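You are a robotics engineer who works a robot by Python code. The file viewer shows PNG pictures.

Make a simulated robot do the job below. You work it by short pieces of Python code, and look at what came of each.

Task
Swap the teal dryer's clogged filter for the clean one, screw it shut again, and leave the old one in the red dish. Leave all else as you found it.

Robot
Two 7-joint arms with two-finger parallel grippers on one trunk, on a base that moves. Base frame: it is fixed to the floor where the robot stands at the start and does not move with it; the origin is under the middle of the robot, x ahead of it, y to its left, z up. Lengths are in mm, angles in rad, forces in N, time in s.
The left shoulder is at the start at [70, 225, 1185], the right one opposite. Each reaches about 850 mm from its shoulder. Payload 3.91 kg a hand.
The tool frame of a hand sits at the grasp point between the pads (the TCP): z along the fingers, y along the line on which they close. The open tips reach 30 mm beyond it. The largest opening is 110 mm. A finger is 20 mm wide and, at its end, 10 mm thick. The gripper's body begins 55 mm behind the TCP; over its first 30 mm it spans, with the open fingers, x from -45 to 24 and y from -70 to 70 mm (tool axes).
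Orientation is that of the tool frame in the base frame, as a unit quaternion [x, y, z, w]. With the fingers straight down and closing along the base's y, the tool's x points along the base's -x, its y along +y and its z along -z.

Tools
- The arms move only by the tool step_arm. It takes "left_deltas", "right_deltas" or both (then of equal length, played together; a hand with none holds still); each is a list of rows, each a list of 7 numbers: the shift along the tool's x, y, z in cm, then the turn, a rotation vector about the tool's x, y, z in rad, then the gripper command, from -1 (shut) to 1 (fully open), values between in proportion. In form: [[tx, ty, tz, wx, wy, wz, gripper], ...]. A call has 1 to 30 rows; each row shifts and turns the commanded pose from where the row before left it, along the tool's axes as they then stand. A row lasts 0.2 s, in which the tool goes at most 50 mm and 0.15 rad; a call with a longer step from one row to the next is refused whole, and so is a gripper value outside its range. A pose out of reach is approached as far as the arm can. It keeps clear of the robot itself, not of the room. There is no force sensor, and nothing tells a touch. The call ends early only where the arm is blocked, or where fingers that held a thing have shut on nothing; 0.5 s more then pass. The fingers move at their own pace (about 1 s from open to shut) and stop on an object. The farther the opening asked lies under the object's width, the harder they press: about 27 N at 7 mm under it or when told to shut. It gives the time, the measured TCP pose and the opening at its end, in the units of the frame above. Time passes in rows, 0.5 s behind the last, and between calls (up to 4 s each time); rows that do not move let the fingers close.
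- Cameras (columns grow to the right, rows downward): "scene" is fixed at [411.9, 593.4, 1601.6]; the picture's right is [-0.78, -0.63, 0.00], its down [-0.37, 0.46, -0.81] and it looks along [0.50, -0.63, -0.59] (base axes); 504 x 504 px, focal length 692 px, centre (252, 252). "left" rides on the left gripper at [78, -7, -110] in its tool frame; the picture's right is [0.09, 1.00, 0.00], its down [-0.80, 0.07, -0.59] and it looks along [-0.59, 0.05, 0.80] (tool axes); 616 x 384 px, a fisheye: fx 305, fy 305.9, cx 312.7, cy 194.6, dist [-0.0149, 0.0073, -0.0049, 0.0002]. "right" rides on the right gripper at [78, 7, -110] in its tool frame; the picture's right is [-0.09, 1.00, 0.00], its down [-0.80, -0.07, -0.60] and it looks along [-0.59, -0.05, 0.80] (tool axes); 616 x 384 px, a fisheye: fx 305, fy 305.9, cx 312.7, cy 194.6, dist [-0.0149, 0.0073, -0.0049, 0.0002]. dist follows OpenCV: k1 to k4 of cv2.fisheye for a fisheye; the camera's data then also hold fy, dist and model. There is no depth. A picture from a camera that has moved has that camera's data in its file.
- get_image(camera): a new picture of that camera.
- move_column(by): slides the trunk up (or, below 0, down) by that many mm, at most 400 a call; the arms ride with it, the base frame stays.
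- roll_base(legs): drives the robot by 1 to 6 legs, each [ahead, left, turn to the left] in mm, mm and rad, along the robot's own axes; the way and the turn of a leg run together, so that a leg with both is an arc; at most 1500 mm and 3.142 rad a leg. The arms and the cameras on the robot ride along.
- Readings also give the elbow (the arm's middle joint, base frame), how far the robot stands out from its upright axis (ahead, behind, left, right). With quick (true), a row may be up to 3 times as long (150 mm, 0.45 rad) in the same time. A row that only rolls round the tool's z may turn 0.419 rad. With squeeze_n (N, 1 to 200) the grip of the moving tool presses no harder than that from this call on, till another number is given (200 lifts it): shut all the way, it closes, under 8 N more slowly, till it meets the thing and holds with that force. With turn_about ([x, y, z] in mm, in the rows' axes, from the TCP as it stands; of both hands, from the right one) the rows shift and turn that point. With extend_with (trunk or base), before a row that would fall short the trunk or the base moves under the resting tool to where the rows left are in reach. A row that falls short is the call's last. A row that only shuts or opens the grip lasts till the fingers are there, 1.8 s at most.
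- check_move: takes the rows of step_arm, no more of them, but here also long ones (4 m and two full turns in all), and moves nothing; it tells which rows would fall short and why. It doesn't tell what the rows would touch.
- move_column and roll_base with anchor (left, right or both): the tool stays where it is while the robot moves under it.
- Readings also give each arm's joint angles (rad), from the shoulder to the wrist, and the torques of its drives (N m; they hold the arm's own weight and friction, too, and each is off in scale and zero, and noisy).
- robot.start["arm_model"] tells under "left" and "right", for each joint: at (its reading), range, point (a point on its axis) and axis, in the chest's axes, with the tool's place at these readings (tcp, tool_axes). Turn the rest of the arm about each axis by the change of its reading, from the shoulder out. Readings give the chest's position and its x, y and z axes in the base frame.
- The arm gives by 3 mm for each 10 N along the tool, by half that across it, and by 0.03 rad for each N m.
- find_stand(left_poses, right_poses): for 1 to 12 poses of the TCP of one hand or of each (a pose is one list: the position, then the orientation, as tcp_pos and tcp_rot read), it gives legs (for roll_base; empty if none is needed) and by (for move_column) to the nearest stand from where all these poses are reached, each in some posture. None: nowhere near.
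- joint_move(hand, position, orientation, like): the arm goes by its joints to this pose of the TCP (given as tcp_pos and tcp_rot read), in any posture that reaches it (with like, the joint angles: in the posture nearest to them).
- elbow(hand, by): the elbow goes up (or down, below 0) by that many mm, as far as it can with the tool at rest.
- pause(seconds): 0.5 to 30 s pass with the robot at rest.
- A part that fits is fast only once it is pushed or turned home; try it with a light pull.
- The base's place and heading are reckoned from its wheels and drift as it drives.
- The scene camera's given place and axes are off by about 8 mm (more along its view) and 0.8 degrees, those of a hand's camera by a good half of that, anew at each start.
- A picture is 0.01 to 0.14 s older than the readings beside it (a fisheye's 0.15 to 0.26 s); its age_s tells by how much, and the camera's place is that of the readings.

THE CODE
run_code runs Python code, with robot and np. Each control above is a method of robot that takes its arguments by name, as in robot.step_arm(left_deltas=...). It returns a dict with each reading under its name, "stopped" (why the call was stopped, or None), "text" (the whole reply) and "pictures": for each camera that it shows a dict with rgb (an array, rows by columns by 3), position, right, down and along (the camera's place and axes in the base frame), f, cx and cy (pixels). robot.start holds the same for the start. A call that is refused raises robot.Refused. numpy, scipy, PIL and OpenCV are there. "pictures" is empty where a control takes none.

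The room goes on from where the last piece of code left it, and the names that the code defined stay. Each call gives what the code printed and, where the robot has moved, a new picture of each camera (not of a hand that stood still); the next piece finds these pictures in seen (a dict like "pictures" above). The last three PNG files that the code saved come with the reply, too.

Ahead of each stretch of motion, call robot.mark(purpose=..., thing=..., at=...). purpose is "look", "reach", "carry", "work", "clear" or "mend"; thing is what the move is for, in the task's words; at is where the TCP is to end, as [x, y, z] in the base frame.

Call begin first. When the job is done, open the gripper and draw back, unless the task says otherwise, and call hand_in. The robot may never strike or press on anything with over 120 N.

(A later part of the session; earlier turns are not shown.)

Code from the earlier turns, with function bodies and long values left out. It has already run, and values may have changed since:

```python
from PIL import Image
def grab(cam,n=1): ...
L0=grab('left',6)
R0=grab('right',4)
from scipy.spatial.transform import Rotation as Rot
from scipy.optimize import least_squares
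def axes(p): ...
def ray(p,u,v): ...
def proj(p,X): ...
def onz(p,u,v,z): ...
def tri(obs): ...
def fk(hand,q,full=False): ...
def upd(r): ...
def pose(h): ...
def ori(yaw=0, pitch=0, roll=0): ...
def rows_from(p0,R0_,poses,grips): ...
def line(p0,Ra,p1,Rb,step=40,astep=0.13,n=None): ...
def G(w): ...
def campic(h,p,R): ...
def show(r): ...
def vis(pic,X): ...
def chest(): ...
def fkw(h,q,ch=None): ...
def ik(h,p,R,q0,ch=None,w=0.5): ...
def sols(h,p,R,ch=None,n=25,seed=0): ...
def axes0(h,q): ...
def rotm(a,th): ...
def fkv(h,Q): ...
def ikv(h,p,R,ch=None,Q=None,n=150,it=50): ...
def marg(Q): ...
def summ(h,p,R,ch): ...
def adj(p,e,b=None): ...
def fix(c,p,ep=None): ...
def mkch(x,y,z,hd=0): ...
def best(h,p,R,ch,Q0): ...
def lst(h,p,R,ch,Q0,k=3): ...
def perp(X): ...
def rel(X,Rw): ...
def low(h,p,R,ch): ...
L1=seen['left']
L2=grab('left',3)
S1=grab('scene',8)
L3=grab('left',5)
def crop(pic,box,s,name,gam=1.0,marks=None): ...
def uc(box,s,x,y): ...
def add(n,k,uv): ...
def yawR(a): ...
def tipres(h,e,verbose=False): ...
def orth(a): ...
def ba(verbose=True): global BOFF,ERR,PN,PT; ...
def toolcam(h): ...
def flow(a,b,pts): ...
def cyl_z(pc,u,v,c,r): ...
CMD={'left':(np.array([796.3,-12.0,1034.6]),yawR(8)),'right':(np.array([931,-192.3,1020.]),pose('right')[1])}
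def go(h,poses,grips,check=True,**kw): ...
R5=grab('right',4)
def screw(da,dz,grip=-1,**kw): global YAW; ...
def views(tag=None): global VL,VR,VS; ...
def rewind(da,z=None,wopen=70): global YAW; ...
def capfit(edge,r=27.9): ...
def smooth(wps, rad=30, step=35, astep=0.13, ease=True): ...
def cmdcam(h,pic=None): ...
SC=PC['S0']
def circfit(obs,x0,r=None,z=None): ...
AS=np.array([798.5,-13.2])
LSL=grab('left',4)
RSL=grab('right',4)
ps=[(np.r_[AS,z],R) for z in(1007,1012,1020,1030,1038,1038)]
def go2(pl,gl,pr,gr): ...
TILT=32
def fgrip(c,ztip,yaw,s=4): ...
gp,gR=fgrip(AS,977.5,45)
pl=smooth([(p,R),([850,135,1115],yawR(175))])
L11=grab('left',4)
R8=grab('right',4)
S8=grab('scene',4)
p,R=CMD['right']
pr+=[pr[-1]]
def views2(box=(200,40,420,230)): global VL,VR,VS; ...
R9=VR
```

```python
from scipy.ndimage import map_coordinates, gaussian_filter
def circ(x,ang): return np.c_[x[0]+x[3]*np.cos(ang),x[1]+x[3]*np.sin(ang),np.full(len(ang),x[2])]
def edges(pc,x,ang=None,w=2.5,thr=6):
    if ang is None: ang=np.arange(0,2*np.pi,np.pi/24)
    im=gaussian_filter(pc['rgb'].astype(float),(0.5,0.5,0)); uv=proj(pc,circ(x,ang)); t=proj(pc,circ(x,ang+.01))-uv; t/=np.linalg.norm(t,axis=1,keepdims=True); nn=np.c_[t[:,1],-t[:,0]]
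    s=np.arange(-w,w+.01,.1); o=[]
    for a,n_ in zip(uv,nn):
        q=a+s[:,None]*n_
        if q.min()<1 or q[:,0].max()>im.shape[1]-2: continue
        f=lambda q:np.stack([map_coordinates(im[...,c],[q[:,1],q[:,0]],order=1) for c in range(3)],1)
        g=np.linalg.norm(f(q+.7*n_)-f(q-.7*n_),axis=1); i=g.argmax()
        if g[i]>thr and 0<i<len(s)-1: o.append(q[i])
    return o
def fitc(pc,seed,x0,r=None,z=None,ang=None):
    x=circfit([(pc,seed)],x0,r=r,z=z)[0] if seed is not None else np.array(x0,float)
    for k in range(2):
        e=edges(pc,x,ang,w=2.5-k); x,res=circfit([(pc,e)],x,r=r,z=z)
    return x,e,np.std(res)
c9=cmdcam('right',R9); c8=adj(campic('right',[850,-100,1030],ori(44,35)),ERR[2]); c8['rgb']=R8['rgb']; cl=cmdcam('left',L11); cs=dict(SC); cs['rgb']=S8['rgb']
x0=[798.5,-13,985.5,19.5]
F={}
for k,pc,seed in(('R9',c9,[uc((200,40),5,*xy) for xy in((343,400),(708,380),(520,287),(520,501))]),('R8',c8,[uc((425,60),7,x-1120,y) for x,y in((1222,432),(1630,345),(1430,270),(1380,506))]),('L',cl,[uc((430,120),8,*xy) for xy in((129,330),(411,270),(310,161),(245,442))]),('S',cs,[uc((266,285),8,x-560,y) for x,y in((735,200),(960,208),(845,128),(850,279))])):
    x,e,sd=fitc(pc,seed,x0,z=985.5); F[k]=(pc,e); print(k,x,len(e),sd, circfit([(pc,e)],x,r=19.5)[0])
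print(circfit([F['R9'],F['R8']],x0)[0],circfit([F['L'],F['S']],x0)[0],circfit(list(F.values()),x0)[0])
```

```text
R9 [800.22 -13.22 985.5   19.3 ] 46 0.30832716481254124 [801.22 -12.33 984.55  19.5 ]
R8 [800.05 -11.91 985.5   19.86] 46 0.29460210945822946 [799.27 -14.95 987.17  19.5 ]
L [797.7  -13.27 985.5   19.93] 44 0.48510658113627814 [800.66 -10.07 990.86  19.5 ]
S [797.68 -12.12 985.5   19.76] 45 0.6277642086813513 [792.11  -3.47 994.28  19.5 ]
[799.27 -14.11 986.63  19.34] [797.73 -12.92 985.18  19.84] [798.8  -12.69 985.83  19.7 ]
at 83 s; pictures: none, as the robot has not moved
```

```python
AF=np.array([799.5,-13.6]); gp,gR=fgrip(AF,978,45)
robot.mark(purpose='reach',thing="clogged filter",at=[float(x) for x in gp])
ps=[(gp+[0,0,dz],gR) for dz in(15,5,0,0,0,0)]
r=go('right',ps,[G(56)]*4+[-1,-1])
RG=grab('right',4);LG=grab('left',4);SG=grab('scene',4)
robot.mark(purpose='carry',thing="clogged filter (to the red dish)",at=[1040,-570,850])
ps=[(gp+[0,0,dz],gR) for dz in(2,5,8,8)]
r=go('right',ps,-1); views2()
_=crop(RG,(200,40,420,230),5,'c.png',0.7)
```

```text
stopped None | tcp [792.2, -21.7, 1004.4] err [1.1 0.3 1. ] rot err [ 0.004 -0.002  0.   ] w 38.0 
 q [0.609, 0.845, -0.929, 2.321, -1.248, -0.791, 1.838] tau [8.28, 1.53, 5.17, 3.89, 0.38, 0.12, 0.18] elbow [649.6, -402.8, 1154.2] chest [411.5, 16.2, 1319.9]
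stopped None | tcp [792.6, -21.5, 1012.0] err [1.5 0.5 0.6] rot err [0.003 0.    0.001] w 38.0 
 q [0.663, 0.845, -0.955, 2.334, -1.281, -0.77, 1.895] tau [8.4, 1.06, 6.35, 3.33, 0.8, 0.02, 0.09] elbow [656.4, -401.9, 1160.1] chest [411.7, 16.1, 1319.7]
at 86 s; pictures: scene, right, a.png, b.png, c.png
```

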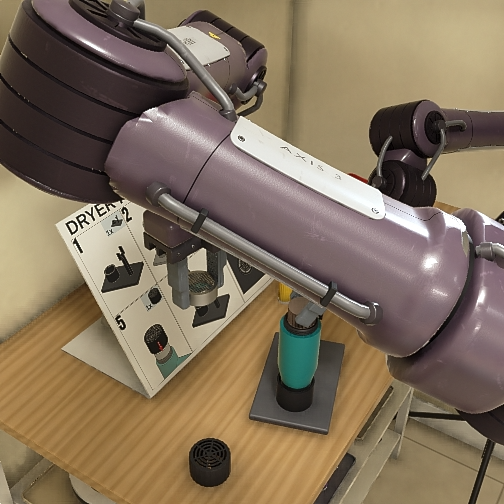

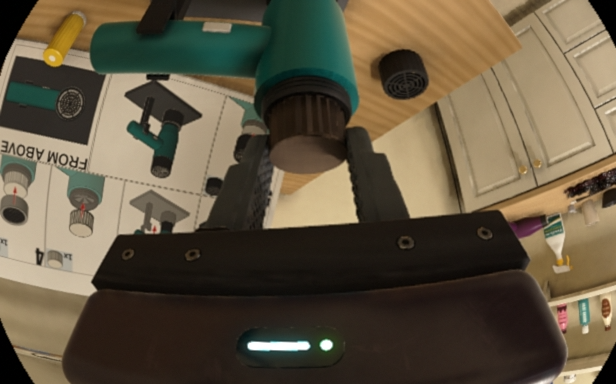

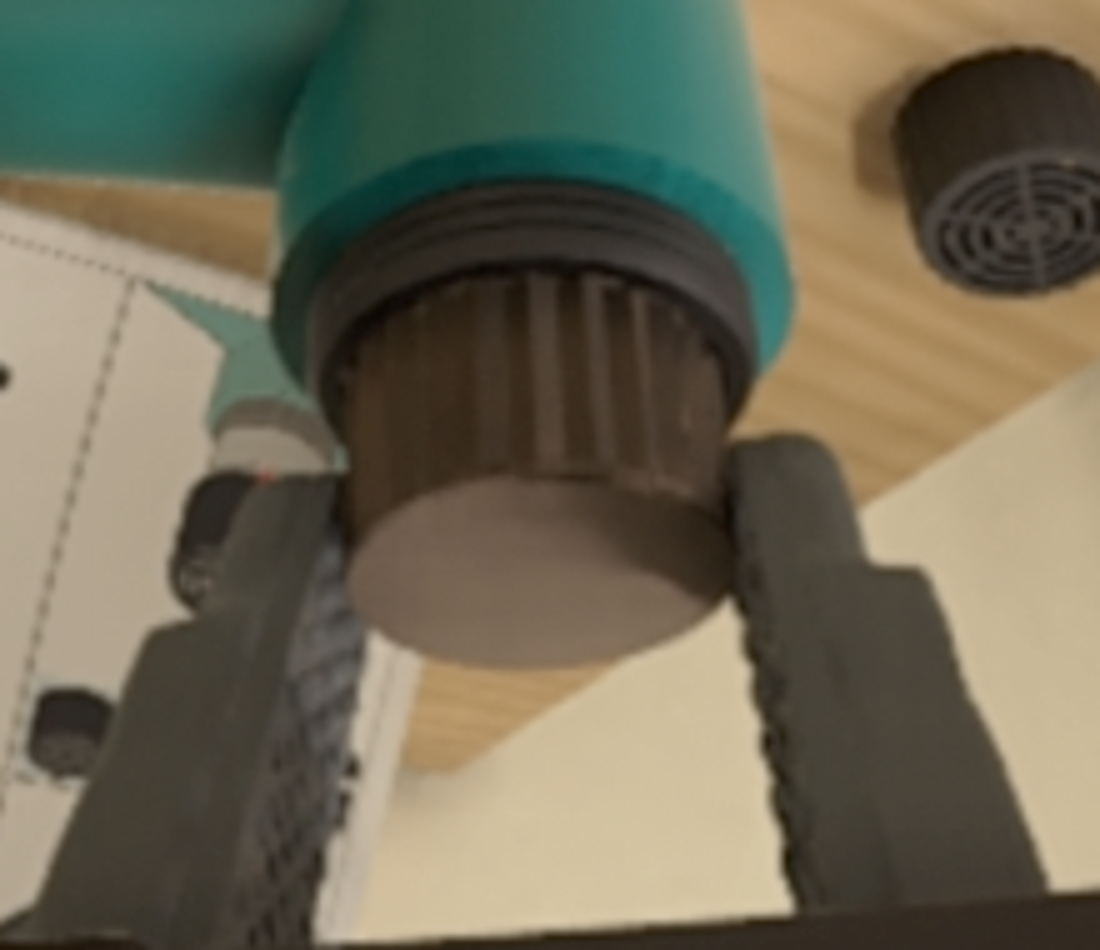

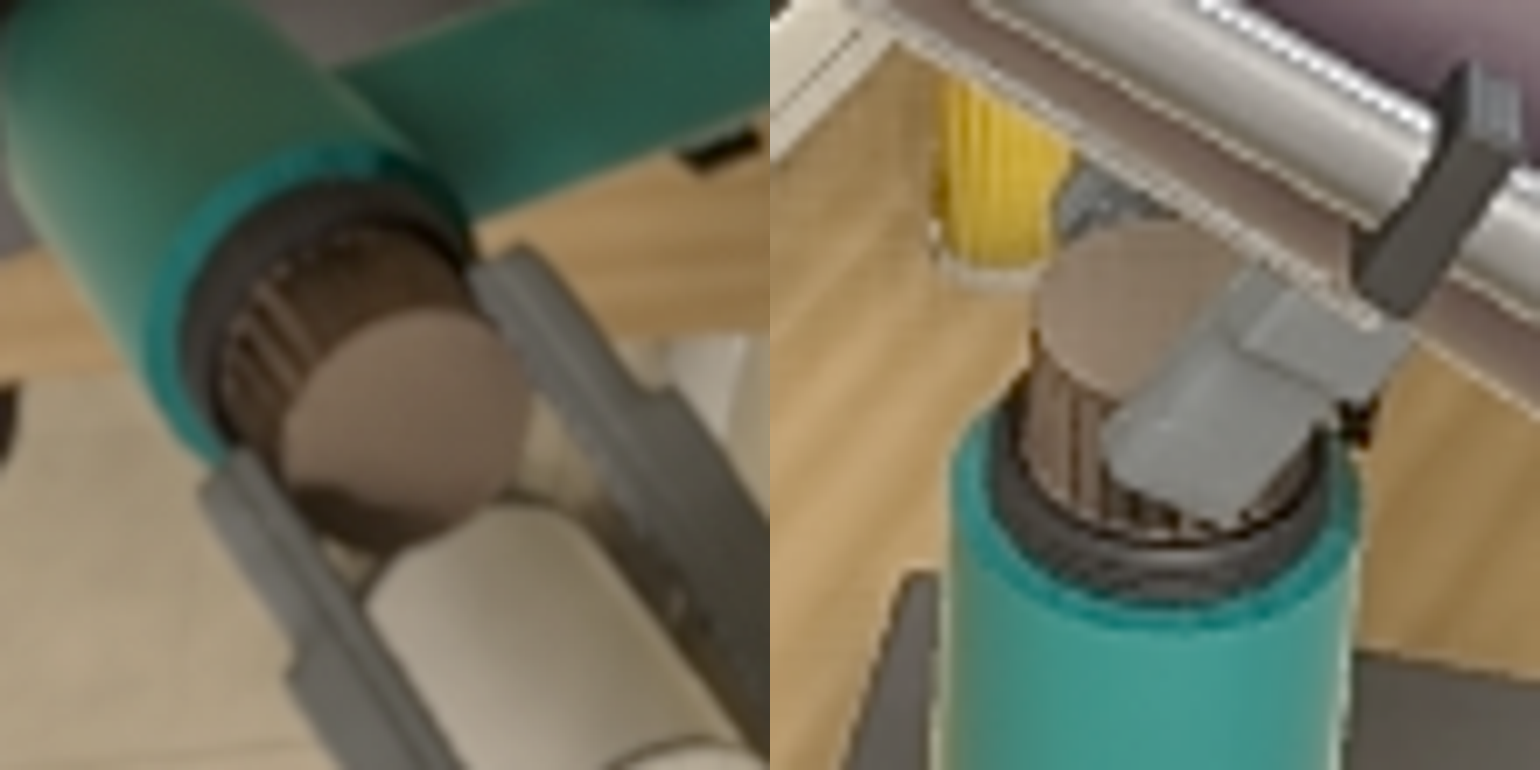

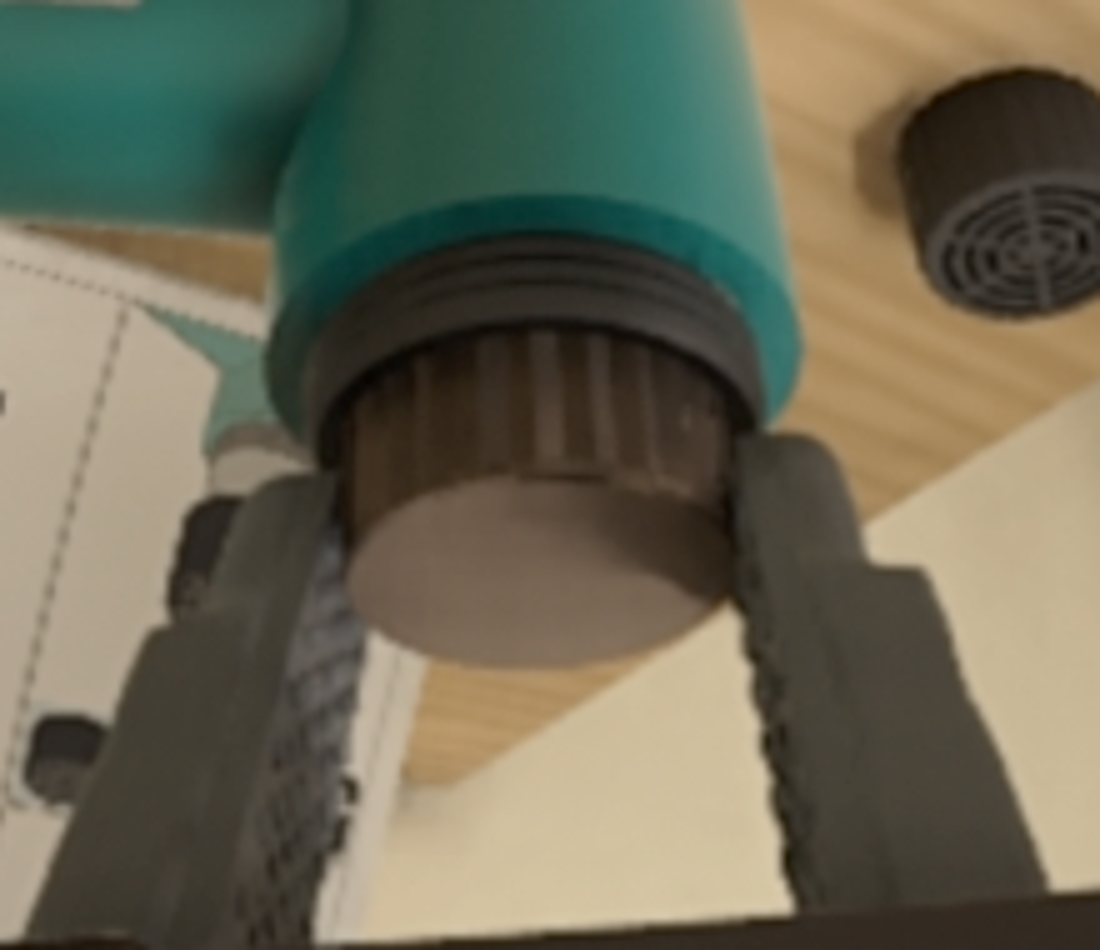

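```python
R8MM,L8MM,S8MM=VR,VL,VS
ps=[(gp+[0,0,dz],gR) for dz in(14,20,20)]
r=go('right',ps,-1); views2(); R20,L20,S20=VR,VL,VS
p,R=CMD['right']
ps=smooth([(p,R),(p+[5,-10,22],R),([925,-320,1060],ori(5,TILT))],rad=20)
r=go('right',ps,-1)
L12=grab('left',5);S9=grab('scene',5);R10=grab('right',4)
Image.fromarray(np.hstack([crop(L12,(420,110,490,180),10,None,0.6),crop(S9,(266,285,336,355),10,None,0.6)])).save('c.png')
```

```text
stopped None | tcp [791.6, -21.3, 1023.4] err [ 0.5  0.7 -0. ] rot err [0.003 0.    0.001] w 38.0 
 q [0.763, 0.853, -1.007, 2.354, -1.312, -0.73, 1.983] tau [9.39, 1.5, 6.4, 3.16, 0.73, 0.04, 0.2] elbow [669.1, -401.3, 1173.9] chest [411.4, 16.9, 1319.4]
stopped None | tcp [926.4, -320.3, 1060.0] err [ 1.4 -0.3  0. ] rot err [ 0.    -0.001 -0.   ] w 38.0 
 q [0.812, 1.545, -0.906, 2.073, -0.99, -0.325, 1.991] tau [7.36, 8.45, 7.92, 0.28, 0.97, 0.05, 0.17] elbow [549.8, -495.8, 1312.0] chest [412.2, 12.5, 1319.0]
at 90 s; pictures: scene, right, a.png, b.png, c.png
```

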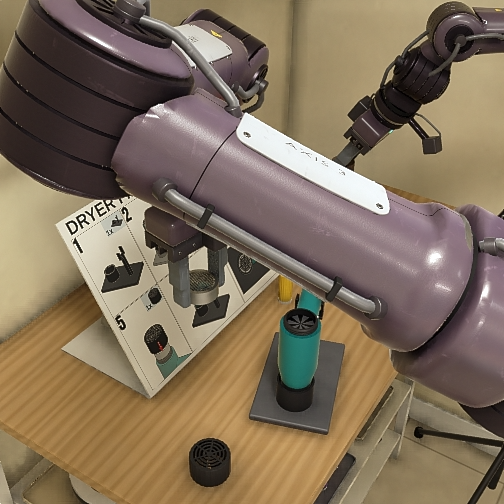

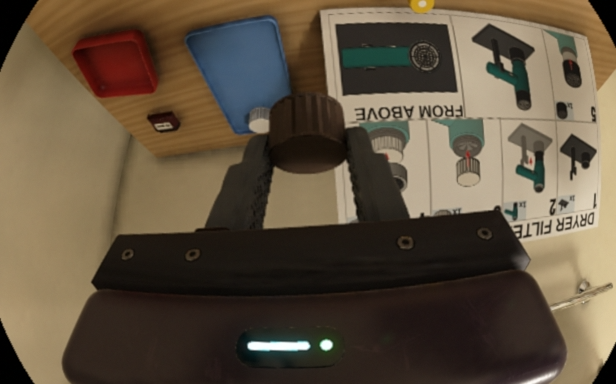

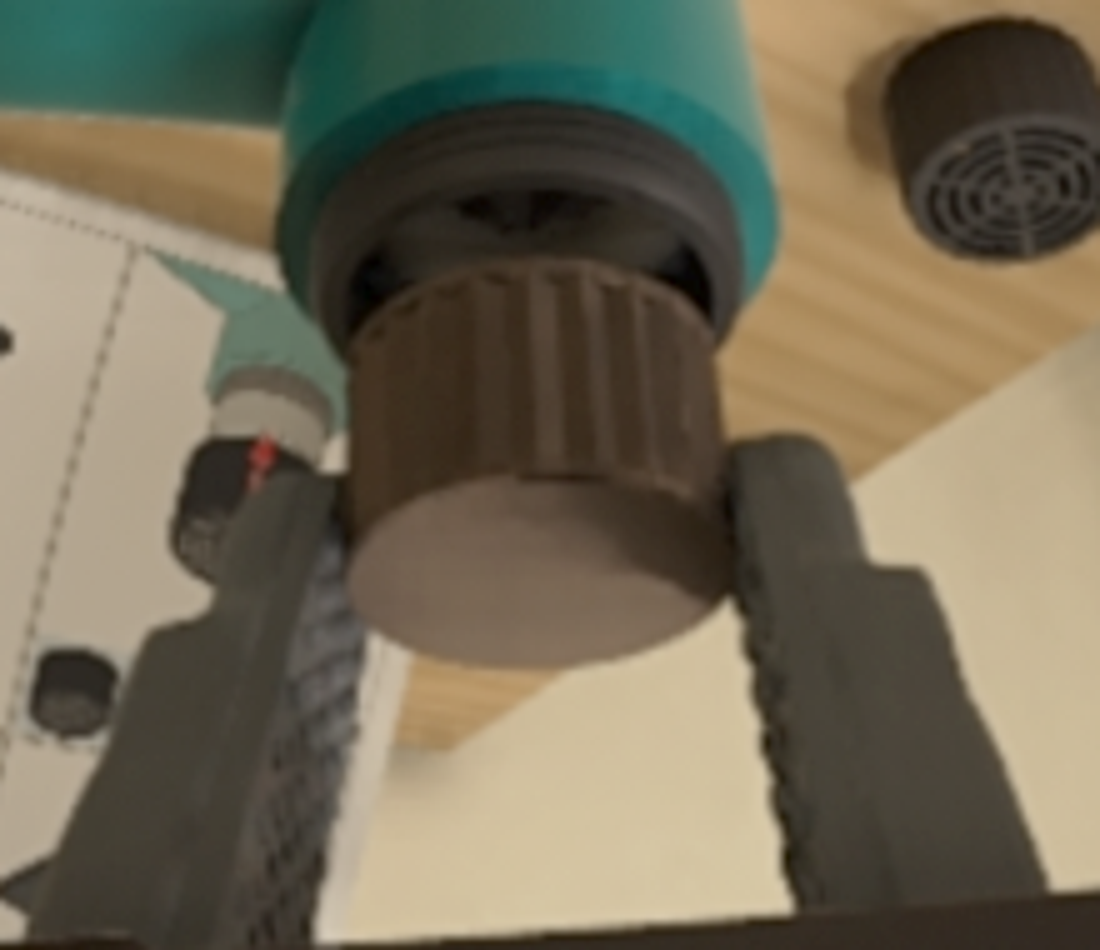

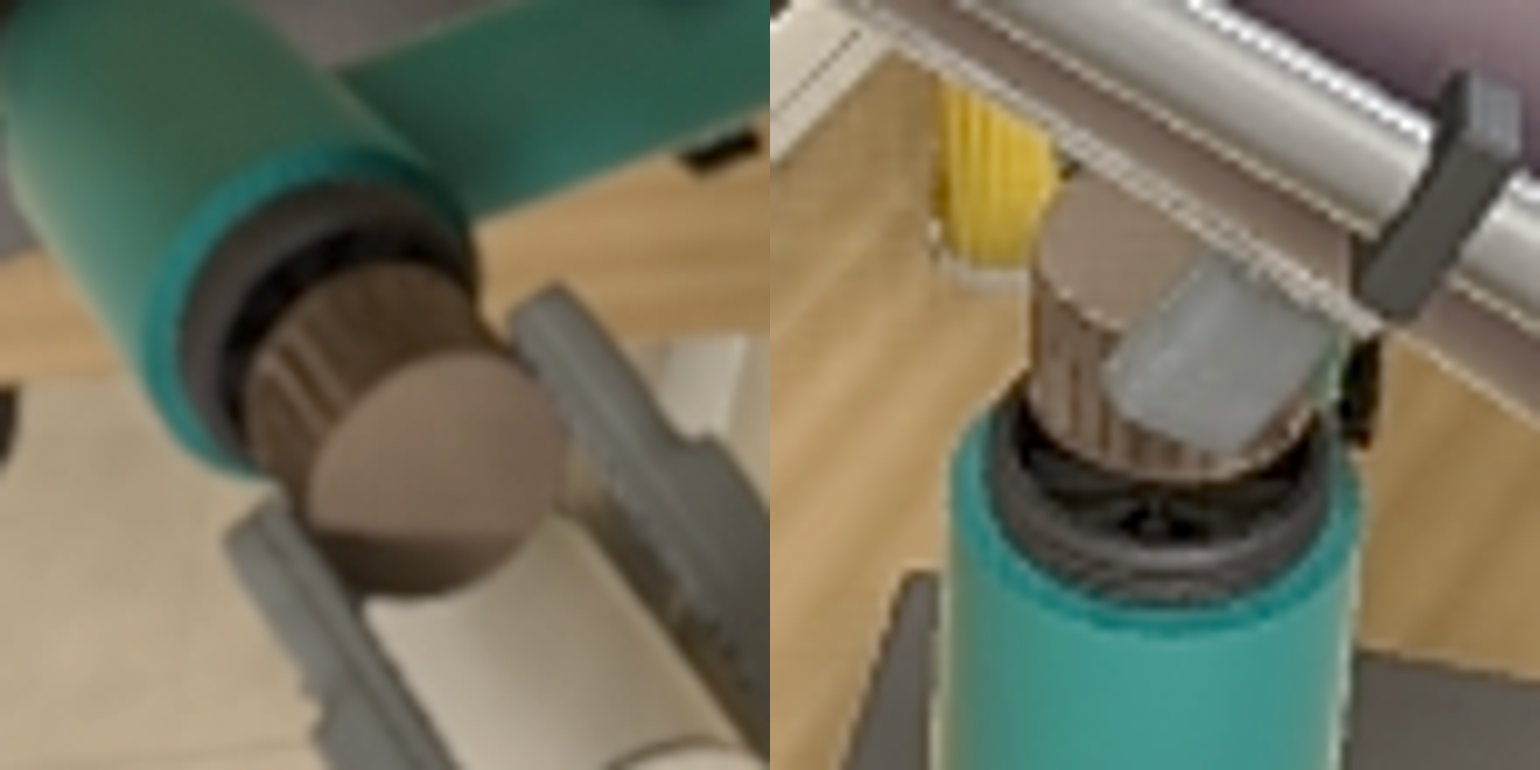

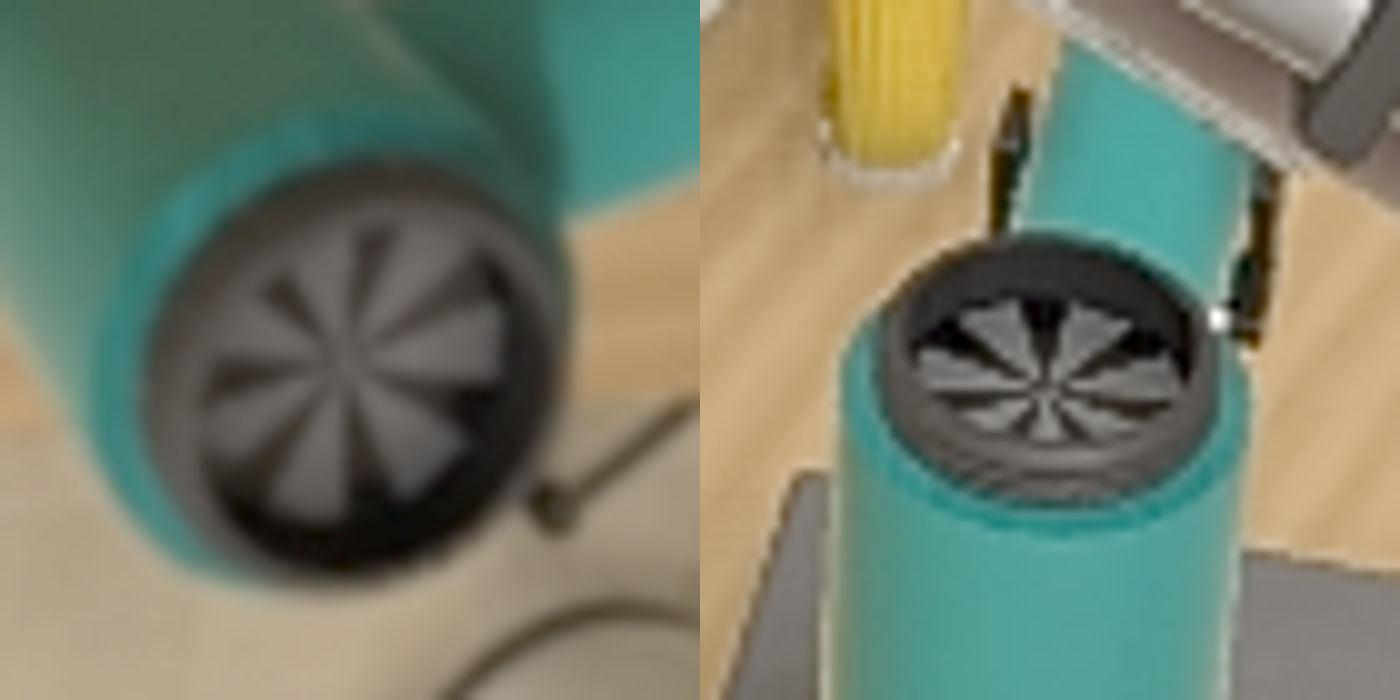

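```python
S10=grab('scene',4);L13=grab('left',4)
print(robot.get_image(camera='scene')['text'])
Image.fromarray(np.hstack([crop(p_,(384,300,504,504),4,None,0.8) for p_ in(S1,S9,S10)])).save('a.png')
Image.fromarray(np.hstack([crop(p_,(426,110,616,384),4,None,0.8) for p_ in(L11,L13)])).save('b.png')
_=crop(L3,(426,110,616,384),4,'c.png',0.8)
```

```text
taken
at 90 s; pictures: a.png, b.png, c.png
```

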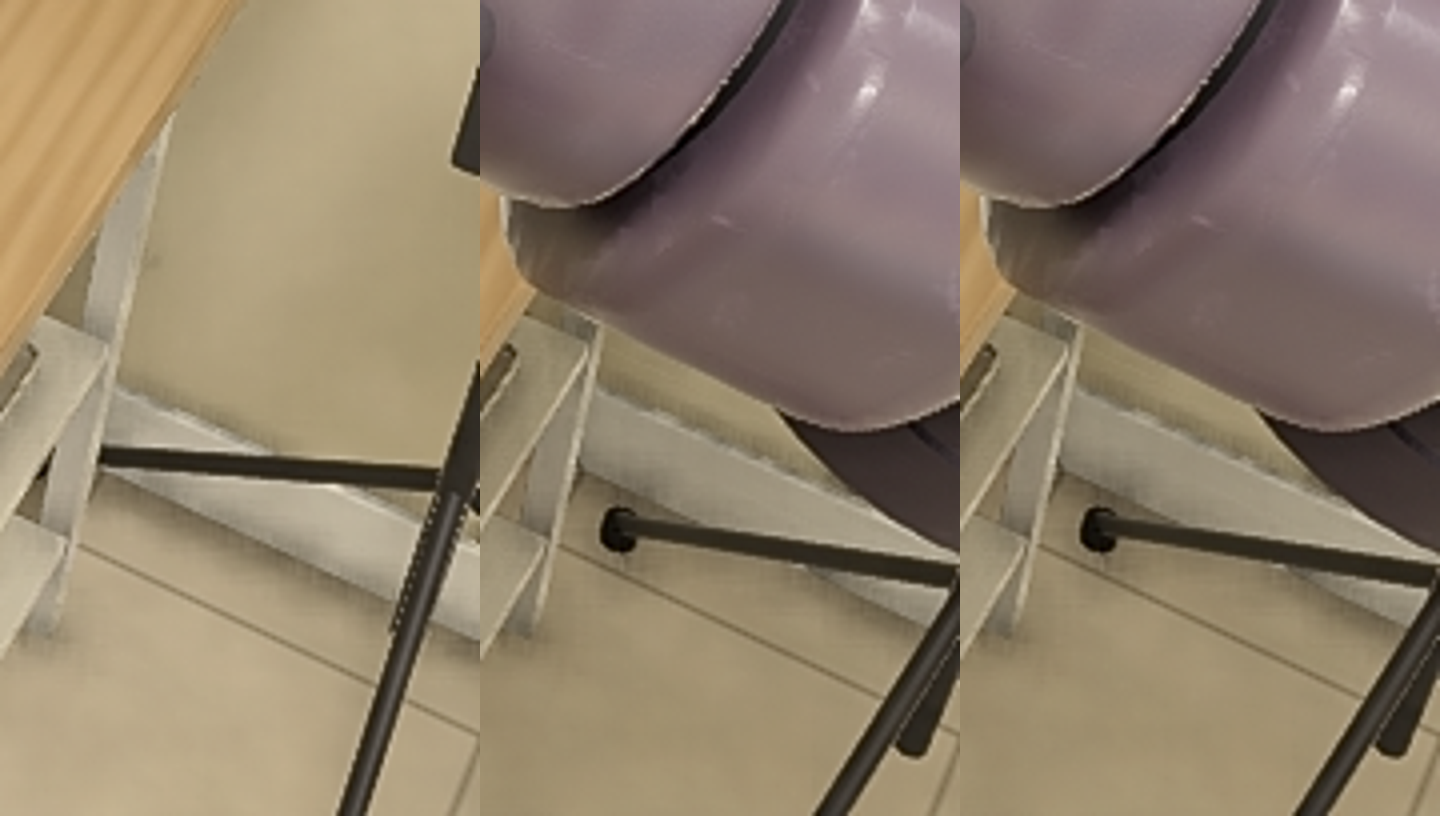

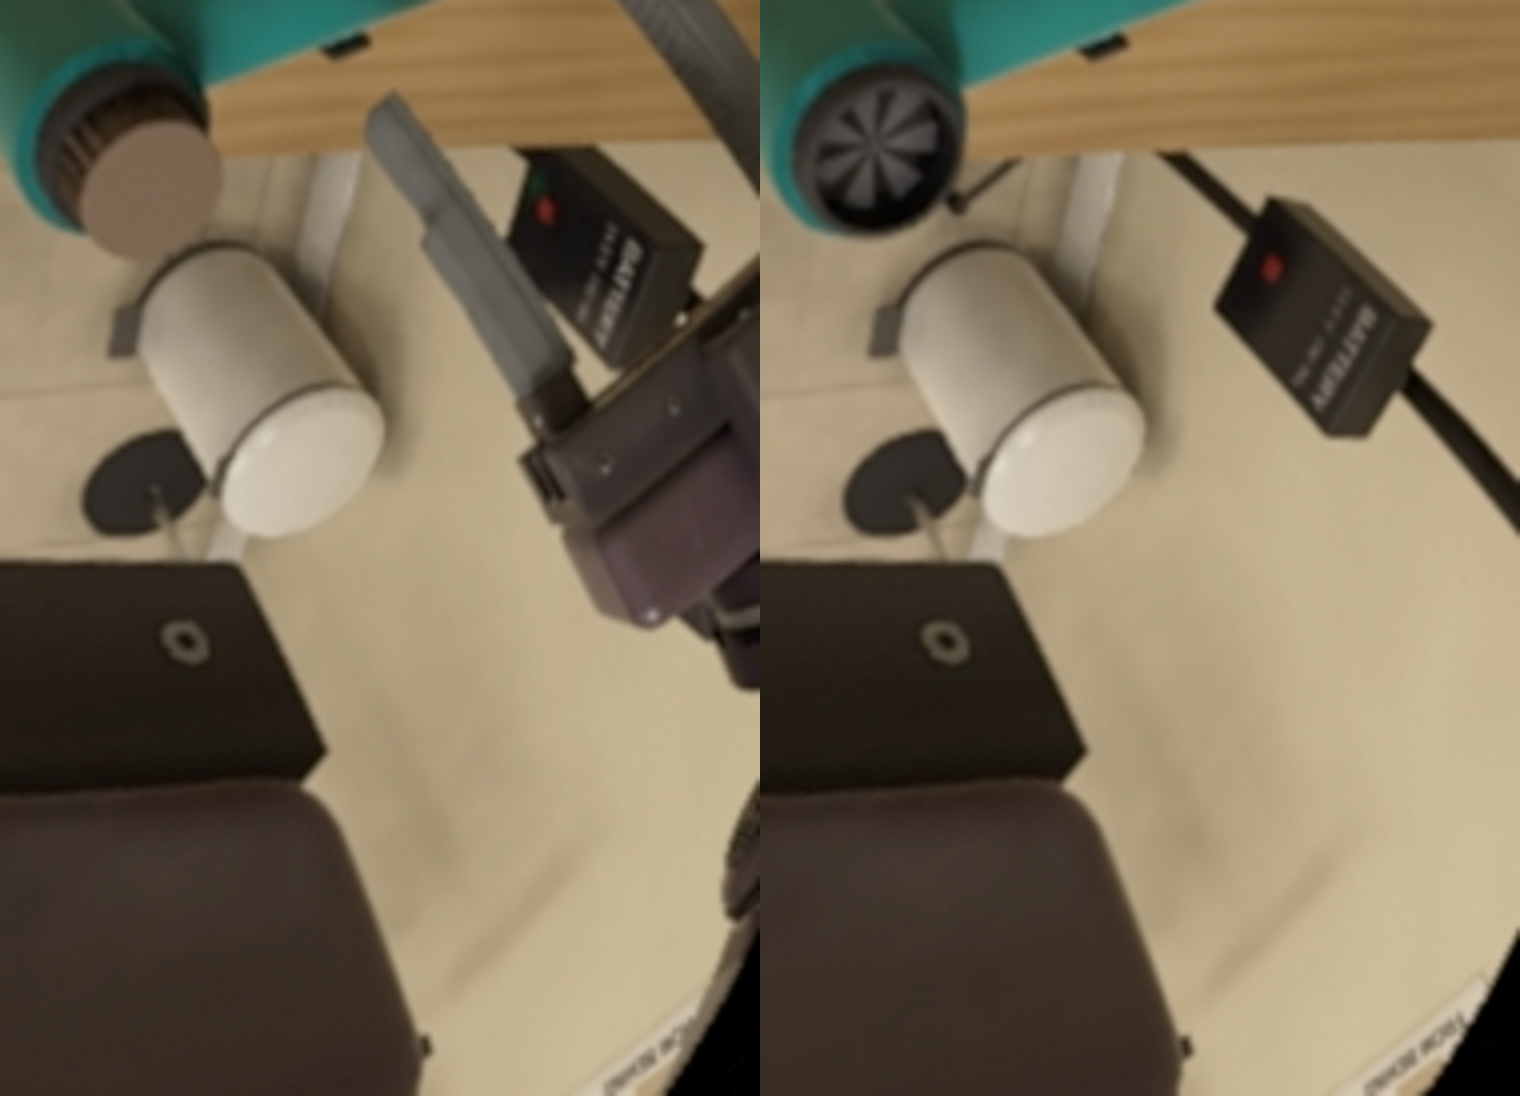

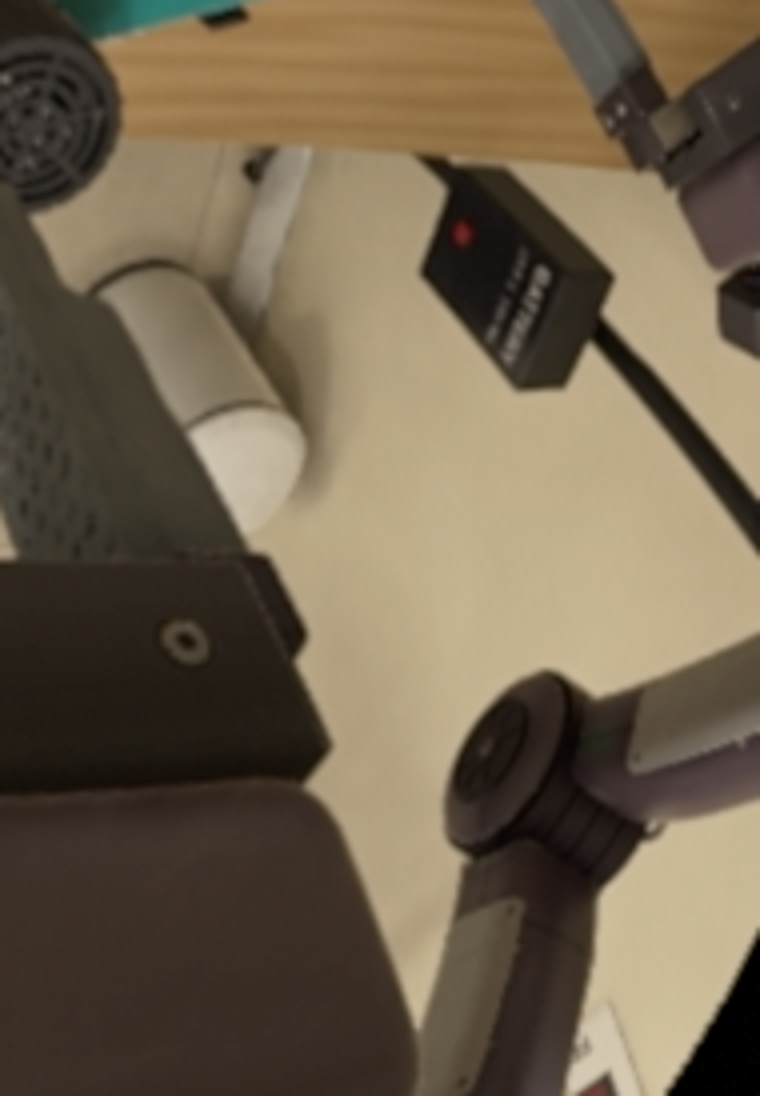

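```python
Image.fromarray(np.hstack([crop(L0,(0,0,130,150),5,None,0.7),crop(L1,(0,0,130,150),5,None,0.7)])).save('a.png')
Image.fromarray(np.hstack([crop(R0,(120,20,250,200),5,None,0.7),crop(L2,(486,0,616,180),5,None,0.7)])).save('b.png')
print('F3 before',onz(SC,*uc((384,300),4,52,470),10),'now',onz(SC,*uc((384,300),4,618-480,530),10))
cl=cmdcam('left',L13)
print('F2 before',onz(PC['L3'],*uc((426,110),4,256,168),10),onz(PC['L0'],93,4,10),onz(PC['R0'],168,35,10),'now',onz(cl,*uc((426,110),4,957-760,203),10))
```

```text
F3 before [ 918.928 -760.475   10.   ] now [ 843.174 -751.055   10.   ]
F2 before [ 358.355 -826.193   10.   ] [ 353.341 -822.749   10.   ] [ 357.235 -814.311   10.   ] now [ 248.714 -662.957   10.   ]
at 90 s; pictures: a.png, b.png
```

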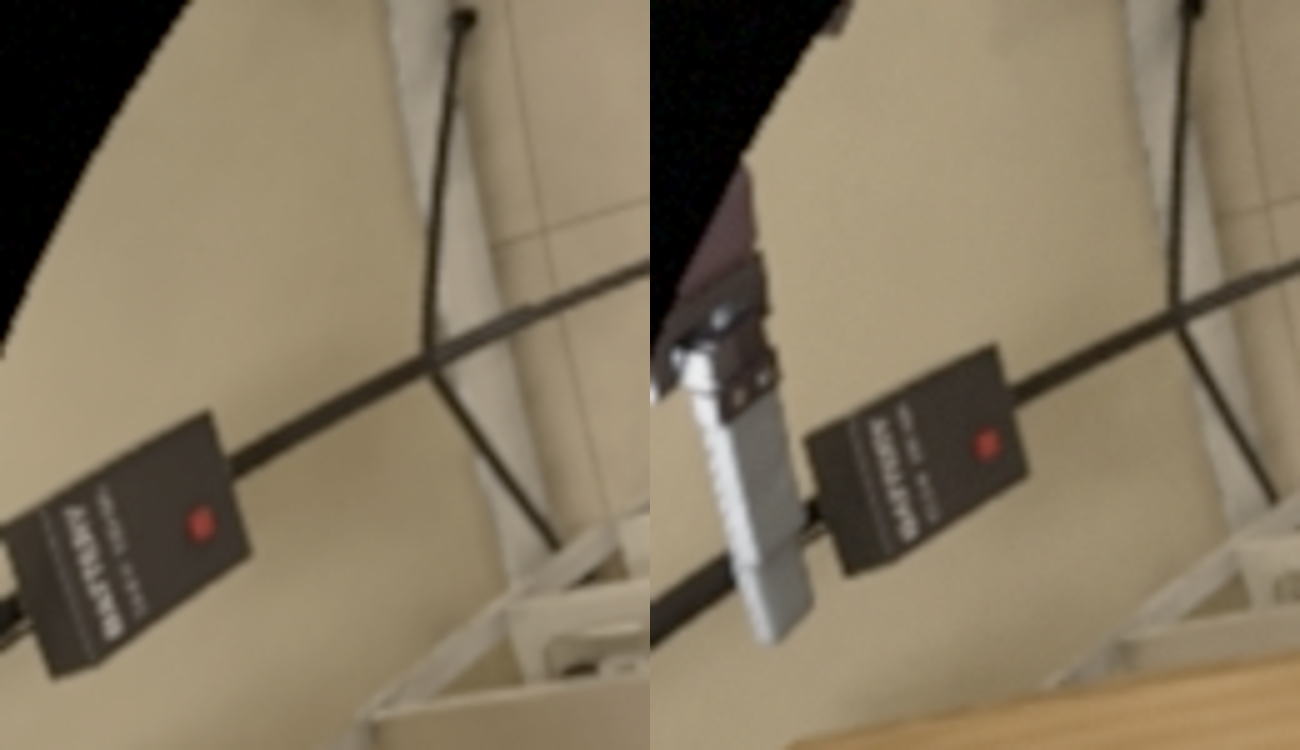

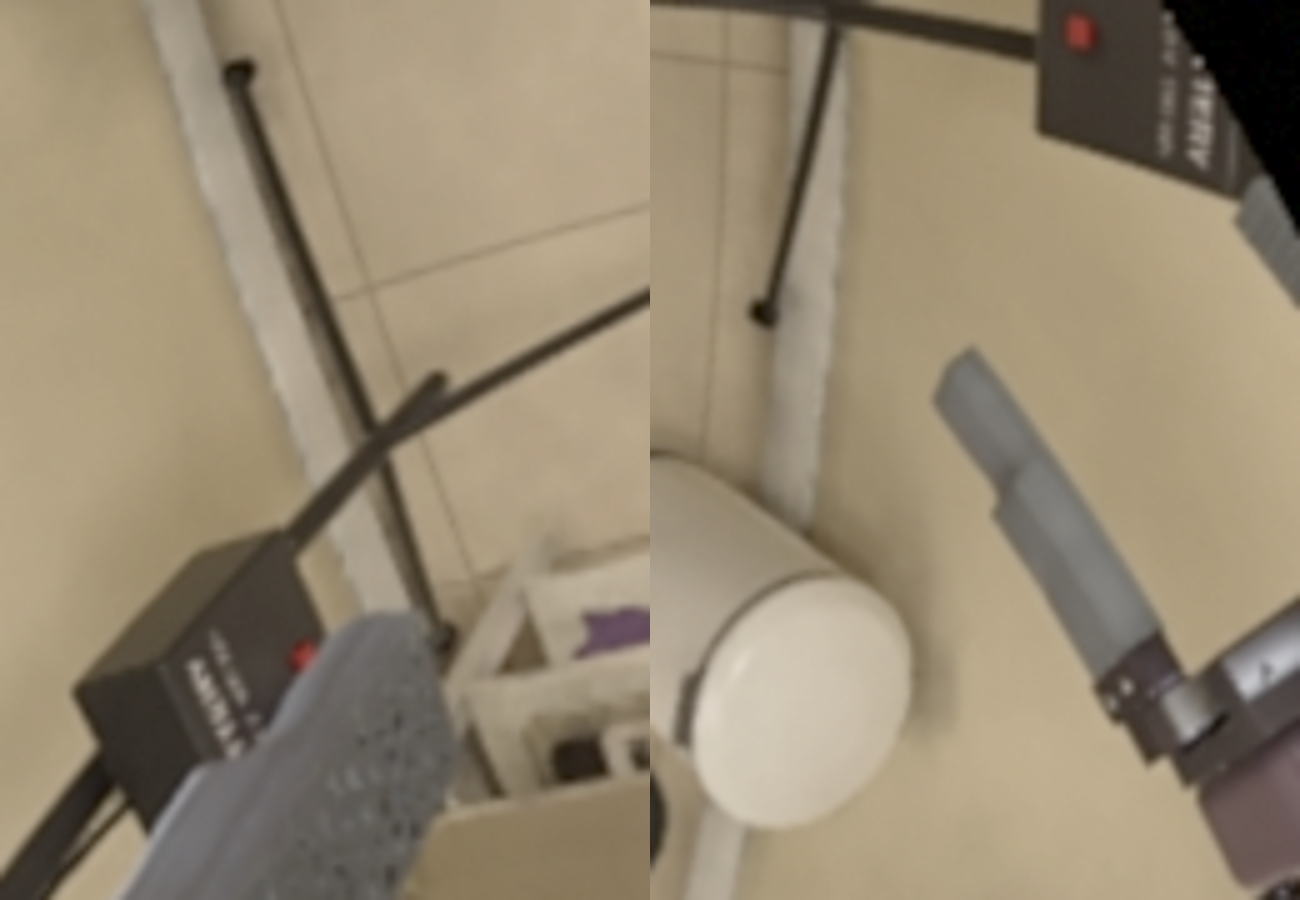

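```python
cams={'L0':(PC['L0'],(0,0),5),'L1':(fix('left',L1,0),(0,0),5),'L2':(fix('left',L2,0),(486,0),5),'L3':(PC['L3'],(426,110),4),'L11':(cl,(426,110),4),'R0':(PC['R0'],(120,20),5),'S':(SC,(384,300),4)}
TO={'btn':dict(L0=(200,525),L1=(337,443),L2=(429,32),L3=(462,233),L11=(546,211),R0=(303,657)),
'b1':dict(L0=(208,410),L1=(345,345),L2=(388,132),L3=(422,270),R0=(280,528)),
'b2':dict(L0=(252,552),L1=(379,473),L3=(462,165)),
't1':dict(L3=(521,389),L11=(613,368),R0=(163,663),L2=(575,195)),
't2':dict(L3=(563,386),R0=(75,692),L1=(156,437)),
't3':dict(L3=(613,278),L11=(705,246),L0=(55,682),L1=(197,577)),
'F2':dict(L0=(463,19),R0=(238,73),L2=(113,314),L3=(256,168)),
'F3':dict(R0=(443,635),S=(52,470)),
'hub':dict(L0=(428,362),L1=(525,318),R0=(378,445),S=(452,480)),
'pb':dict(L0=(532,310),R0=(440,378),S=(405,630))}
TP={}
for n_,o in TO.items():
    TP[n_],e=tri([(cams[k][0],*uc(cams[k][1],cams[k][2],*xy)) for k,xy in o.items()]); print(n_,TP[n_].round(),np.abs(e).max())
TP['F1']=np.array([563,-285,10.]); TP['top']=np.r_[TP['hub'][:2],1335]
def fitstand(pts,lines,flat=False):
    c=np.r_[TP['hub'][:2],0]
    def T(x,X): return Rot.from_rotvec(x[3:]).apply(X-c)+c+x[:3]
    def f(x):
        r=[proj(pc,T(x,TP[n_]))[0]-uv for pc,n_,uv in pts]
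        for pc,a,b,uv in lines:
            nn=np.cross(T(x,TP[a])-pc['position'],T(x,TP[b])-pc['position']); r.append([pc['f']*ray(pc,*uv)@nn/np.linalg.norm(nn)])
        if flat: r.append([x[2],x[3]*1000,x[4]*1000])
        return np.concatenate(r)
    s=least_squares(f,np.zeros(6),x_scale=[10,10,10,.01,.01,.01])
    print('shift',s.x[:3].round(),'rot deg',np.degrees(s.x[3:]).round(1),'rms',np.sqrt(np.mean(s.fun**2)).round(2))
    for n_ in('F1','F2','F3','hub','top'): print('  ',n_,T(s.x,TP[n_]).round(),(T(s.x,TP[n_])-TP[n_]).round())
    for X in([670,-385,1335],[393,-685,1335]): print('   softbox',T(s.x,np.array(X,float)).round())
    return s.x
U=lambda x,y:uc((426,110),4,x-760,y); V=lambda x,y:uc((384,300),4,x-480,y)
pts=[(cl,'btn',U(1272,268)),(cl,'b1',U(1216,305)),(cl,'b2',U(1272,197)),(cl,'t1',U(1328,435)),(cl,'t2',U(1367,435)),(cl,'t3',U(1432,324)),(cl,'F2',U(957,203)),(SC,'F3',V(618,530)),(SC,'hub',V(965,578)),(SC,'pb',V(910,750))]
lines=[(cl,'hub','top',U(1168,153)),(cl,'hub','top',U(1520,512)),(SC,'hub','F1',V(835,816))]
fitstand(pts,lines);fitstand(pts,lines,True)
```

```text
btn [ 626. -546.  663.] 1.6
b1 [ 571. -563.  623.] 1.2
b2 [ 664. -556.  620.] 0.7
t1 [ 570. -561.  766.] 1.5
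t2 [ 577. -612.  765.] 0.4
t3 [ 669. -596.  771.] 0.7
F2 [ 352. -826.    8.] 1.4
F3 [ 913. -737.   39.] 1.0
hub [ 624. -617.  346.] 1.5
pb [ 620. -612.  214.] 1.7
shift [-46. 103.  31.] rot deg [  3.6   0.6 -14.6] rms 0.79
   F1 [ 603. -178.   62.] [ 40. 107.  52.]
   F2 [ 262. -648.   31.] [-90. 178.  23.]
   F3 [ 828. -705.   58.] [-85.  32.  19.]
   hub [ 579. -536.  376.] [-45.  81.  30.]
   top [ 580. -598. 1363.] [-44.  19.  28.]
   softbox [ 684. -386. 1377.]
   softbox [ 340. -606. 1363.]
shift [-47.  55.   7.] rot deg [  0.3  -0.  -12.6] rms 4.33
   F1 [ 590. -225.   18.] [27. 60.  8.]
   F2 [ 265. -706.   13.] [-86. 120.   6.]
   F3 [ 833. -743.   45.] [-81.  -5.   6.]
   hub [ 576. -564.  352.] [-48.  54.   7.]
   top [ 575. -568. 1342.] [-49.  50.   7.]
   softbox [ 671. -351. 1343.]
   softbox [ 335. -583. 1341.]
at 90 s; pictures: none, as the robot has not moved
```

```python
def column(by):
    r=upd(robot.move_column(by=by)); 
    for h in CMD: CMD[h]=(CMD[h][0]+[0,0,by],CMD[h][1]); print(h,r[h+'_tcp_pos'],np.round(r[h+'_tcp_pos']-CMD[h][0],1),r[h+'_elbow'],r[h+'_joint torques'],r[h+'_gripper_width'])
    print(r['stopped'],r['chest position'],r['robot x, y, heading']); return r
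robot.mark(purpose='mend',thing='light stand (set it back on its feet)',at=[925,-320,1000])
r=column(-60)
S11=grab('scene',4);L14=grab('left',4)
Image.fromarray(np.hstack([crop(S11,(384,230,504,504),4,None,0.8),crop(L14,(426,110,616,384),4,None,0.8)])).save('a.png')
```

```text
left [847.7, 134.9, 1054.9] [-2.3 -0.1 -0.1] [690.7, 377.6, 1392.4] [14.61, 1.56, 10.7, -2.87, 0.16, -0.35, 0.06] 44.4
right [925.1, -319.9, 1001.7] [0.1 0.1 1.7] [546.9, -496.8, 1254.3] [7.66, 4.62, 8.55, 0.18, 0.96, -0.05, 0.09] 38.0
None [411.5, 16.2, 1258.6] [405.2, 16.1, 0.09]
at 92 s; pictures: scene, right, left, a.png
```

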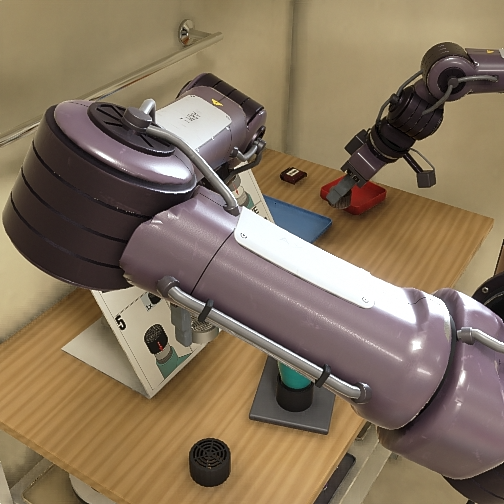

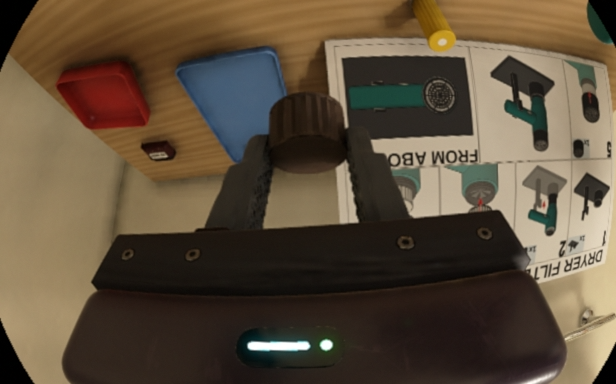

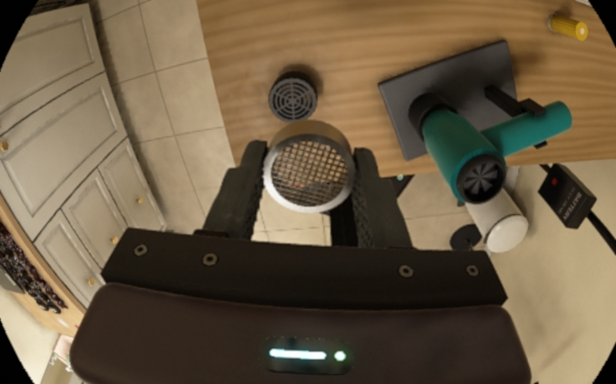

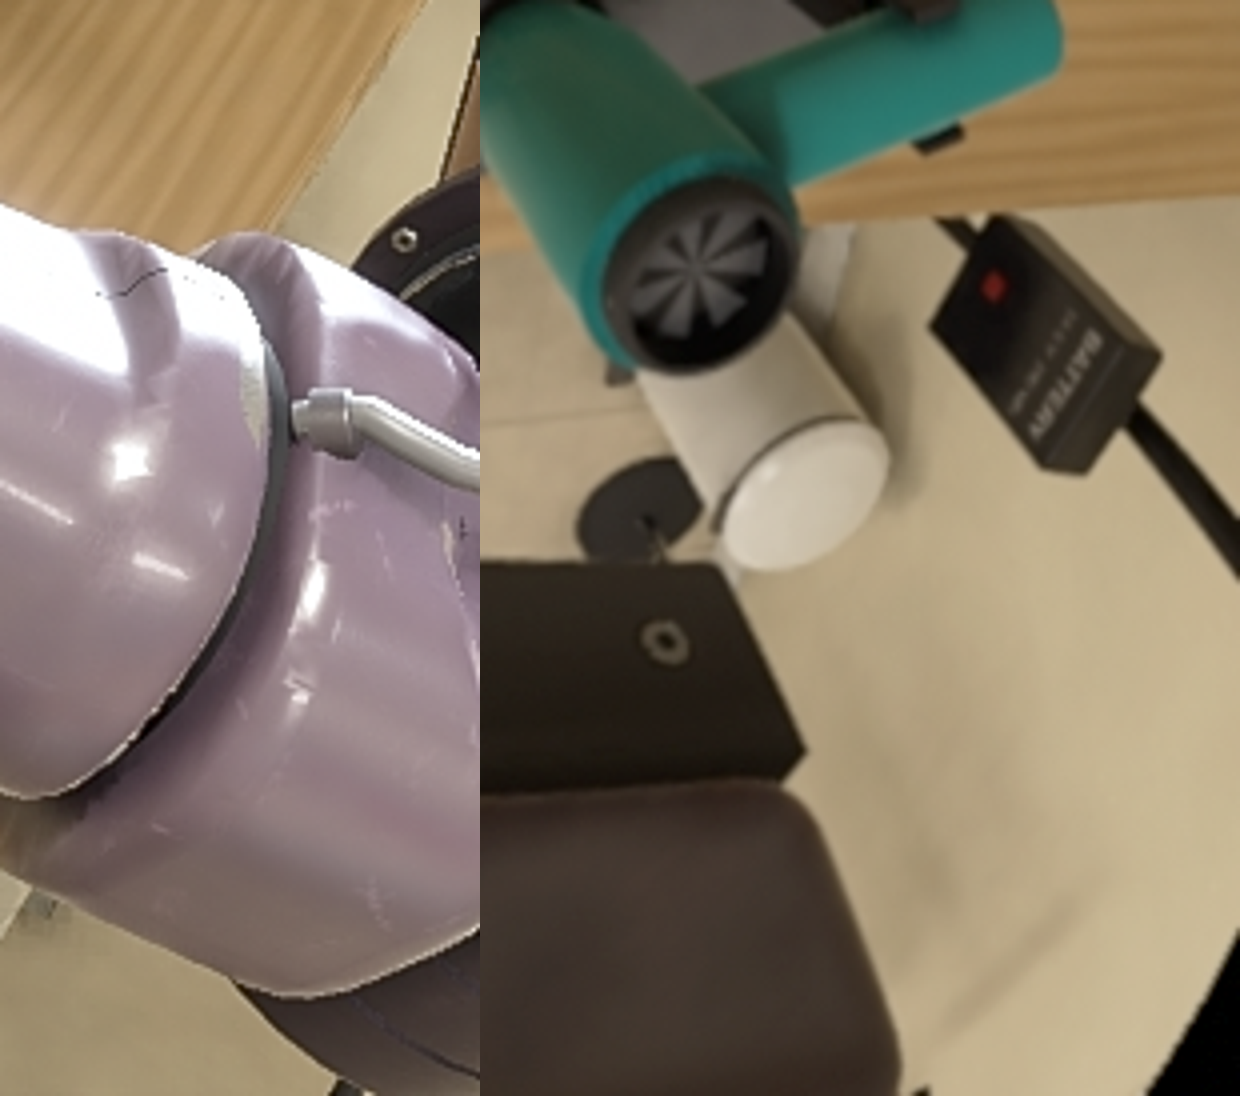

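```python
U=lambda x,y:uc((426,110),4,x-480,y); cl=cmdcam('left',L14)
fitstand([(cl,'btn',U(993,285)),(cl,'b1',U(930,325)),(cl,'b2',U(995,210)),(cl,'t1',U(1040,467)),(cl,'t2',U(1084,476)),(cl,'t3',U(1163,355))],[(cl,'hub','top',U(948,220)),(cl,'hub','top',U(1240,553))])
robot.mark(purpose='mend',thing='light stand (take the elbow away from it)',at=[925,-320,1000])
r=upd(robot.elbow(hand='right',by=-220)); show(r); print(r['right_joint torques'])
S12=grab('scene',4);L15=grab('left',4)
Image.fromarray(np.hstack([crop(S12,(384,230,504,504),4,None,0.8),crop(L15,(426,110,616,384),4,None,0.8)])).save('a.png')
```

```text
shift [-57.  86.  13.] rot deg [ -1.2   1.4 -18. ] rms 0.31
   F1 [ 612. -196.   16.] [49. 89.  6.]
   F2 [ 243. -645.   31.] [-108.  181.   24.]
   F3 [ 806. -734.   49.] [-107.    3.   10.]
   hub [ 576. -525.  359.] [-48.  92.  13.]
   top [ 603. -509. 1347.] [-21. 108.  12.]
   softbox [ 719. -303. 1341.]
   softbox [ 363. -502. 1354.]
stopped stopped (right hand): the arm was blocked; the commanded pose is now the measured one
left_tcp_pos [847.7, 138.6, 1053.1]
left_tcp_rot [0.999, -0.042, 0.001, 0.005]
left_gripper_width 44.4
left_joint angles [2.087, 0.426, -2.005, 1.855, -1.232, 0.387, -0.349]
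left_elbow [692.6, 375.3, 1391.0]
right_tcp_pos [926.1, -314.9, 1002.4]
right_tcp_rot [-0.047, 0.96, 0.014, 0.275]
right_gripper_width 38.0
right_joint angles [0.131, 1.431, -0.155, 2.049, -1.089, -0.37, 1.932]
right_elbow [547.3, -494.8, 1219.6]
robot x, y, heading [405.1, 16.2, 0.089]
stands out [551.0, 265.0, 404.0, 592.0]
chest position [410.2, 17.4, 1260.4]
[8.55, 6.99, 8.25, 1.1, 0.86, -0.06, 0.06]
at 94 s; pictures: scene, right, a.png
```

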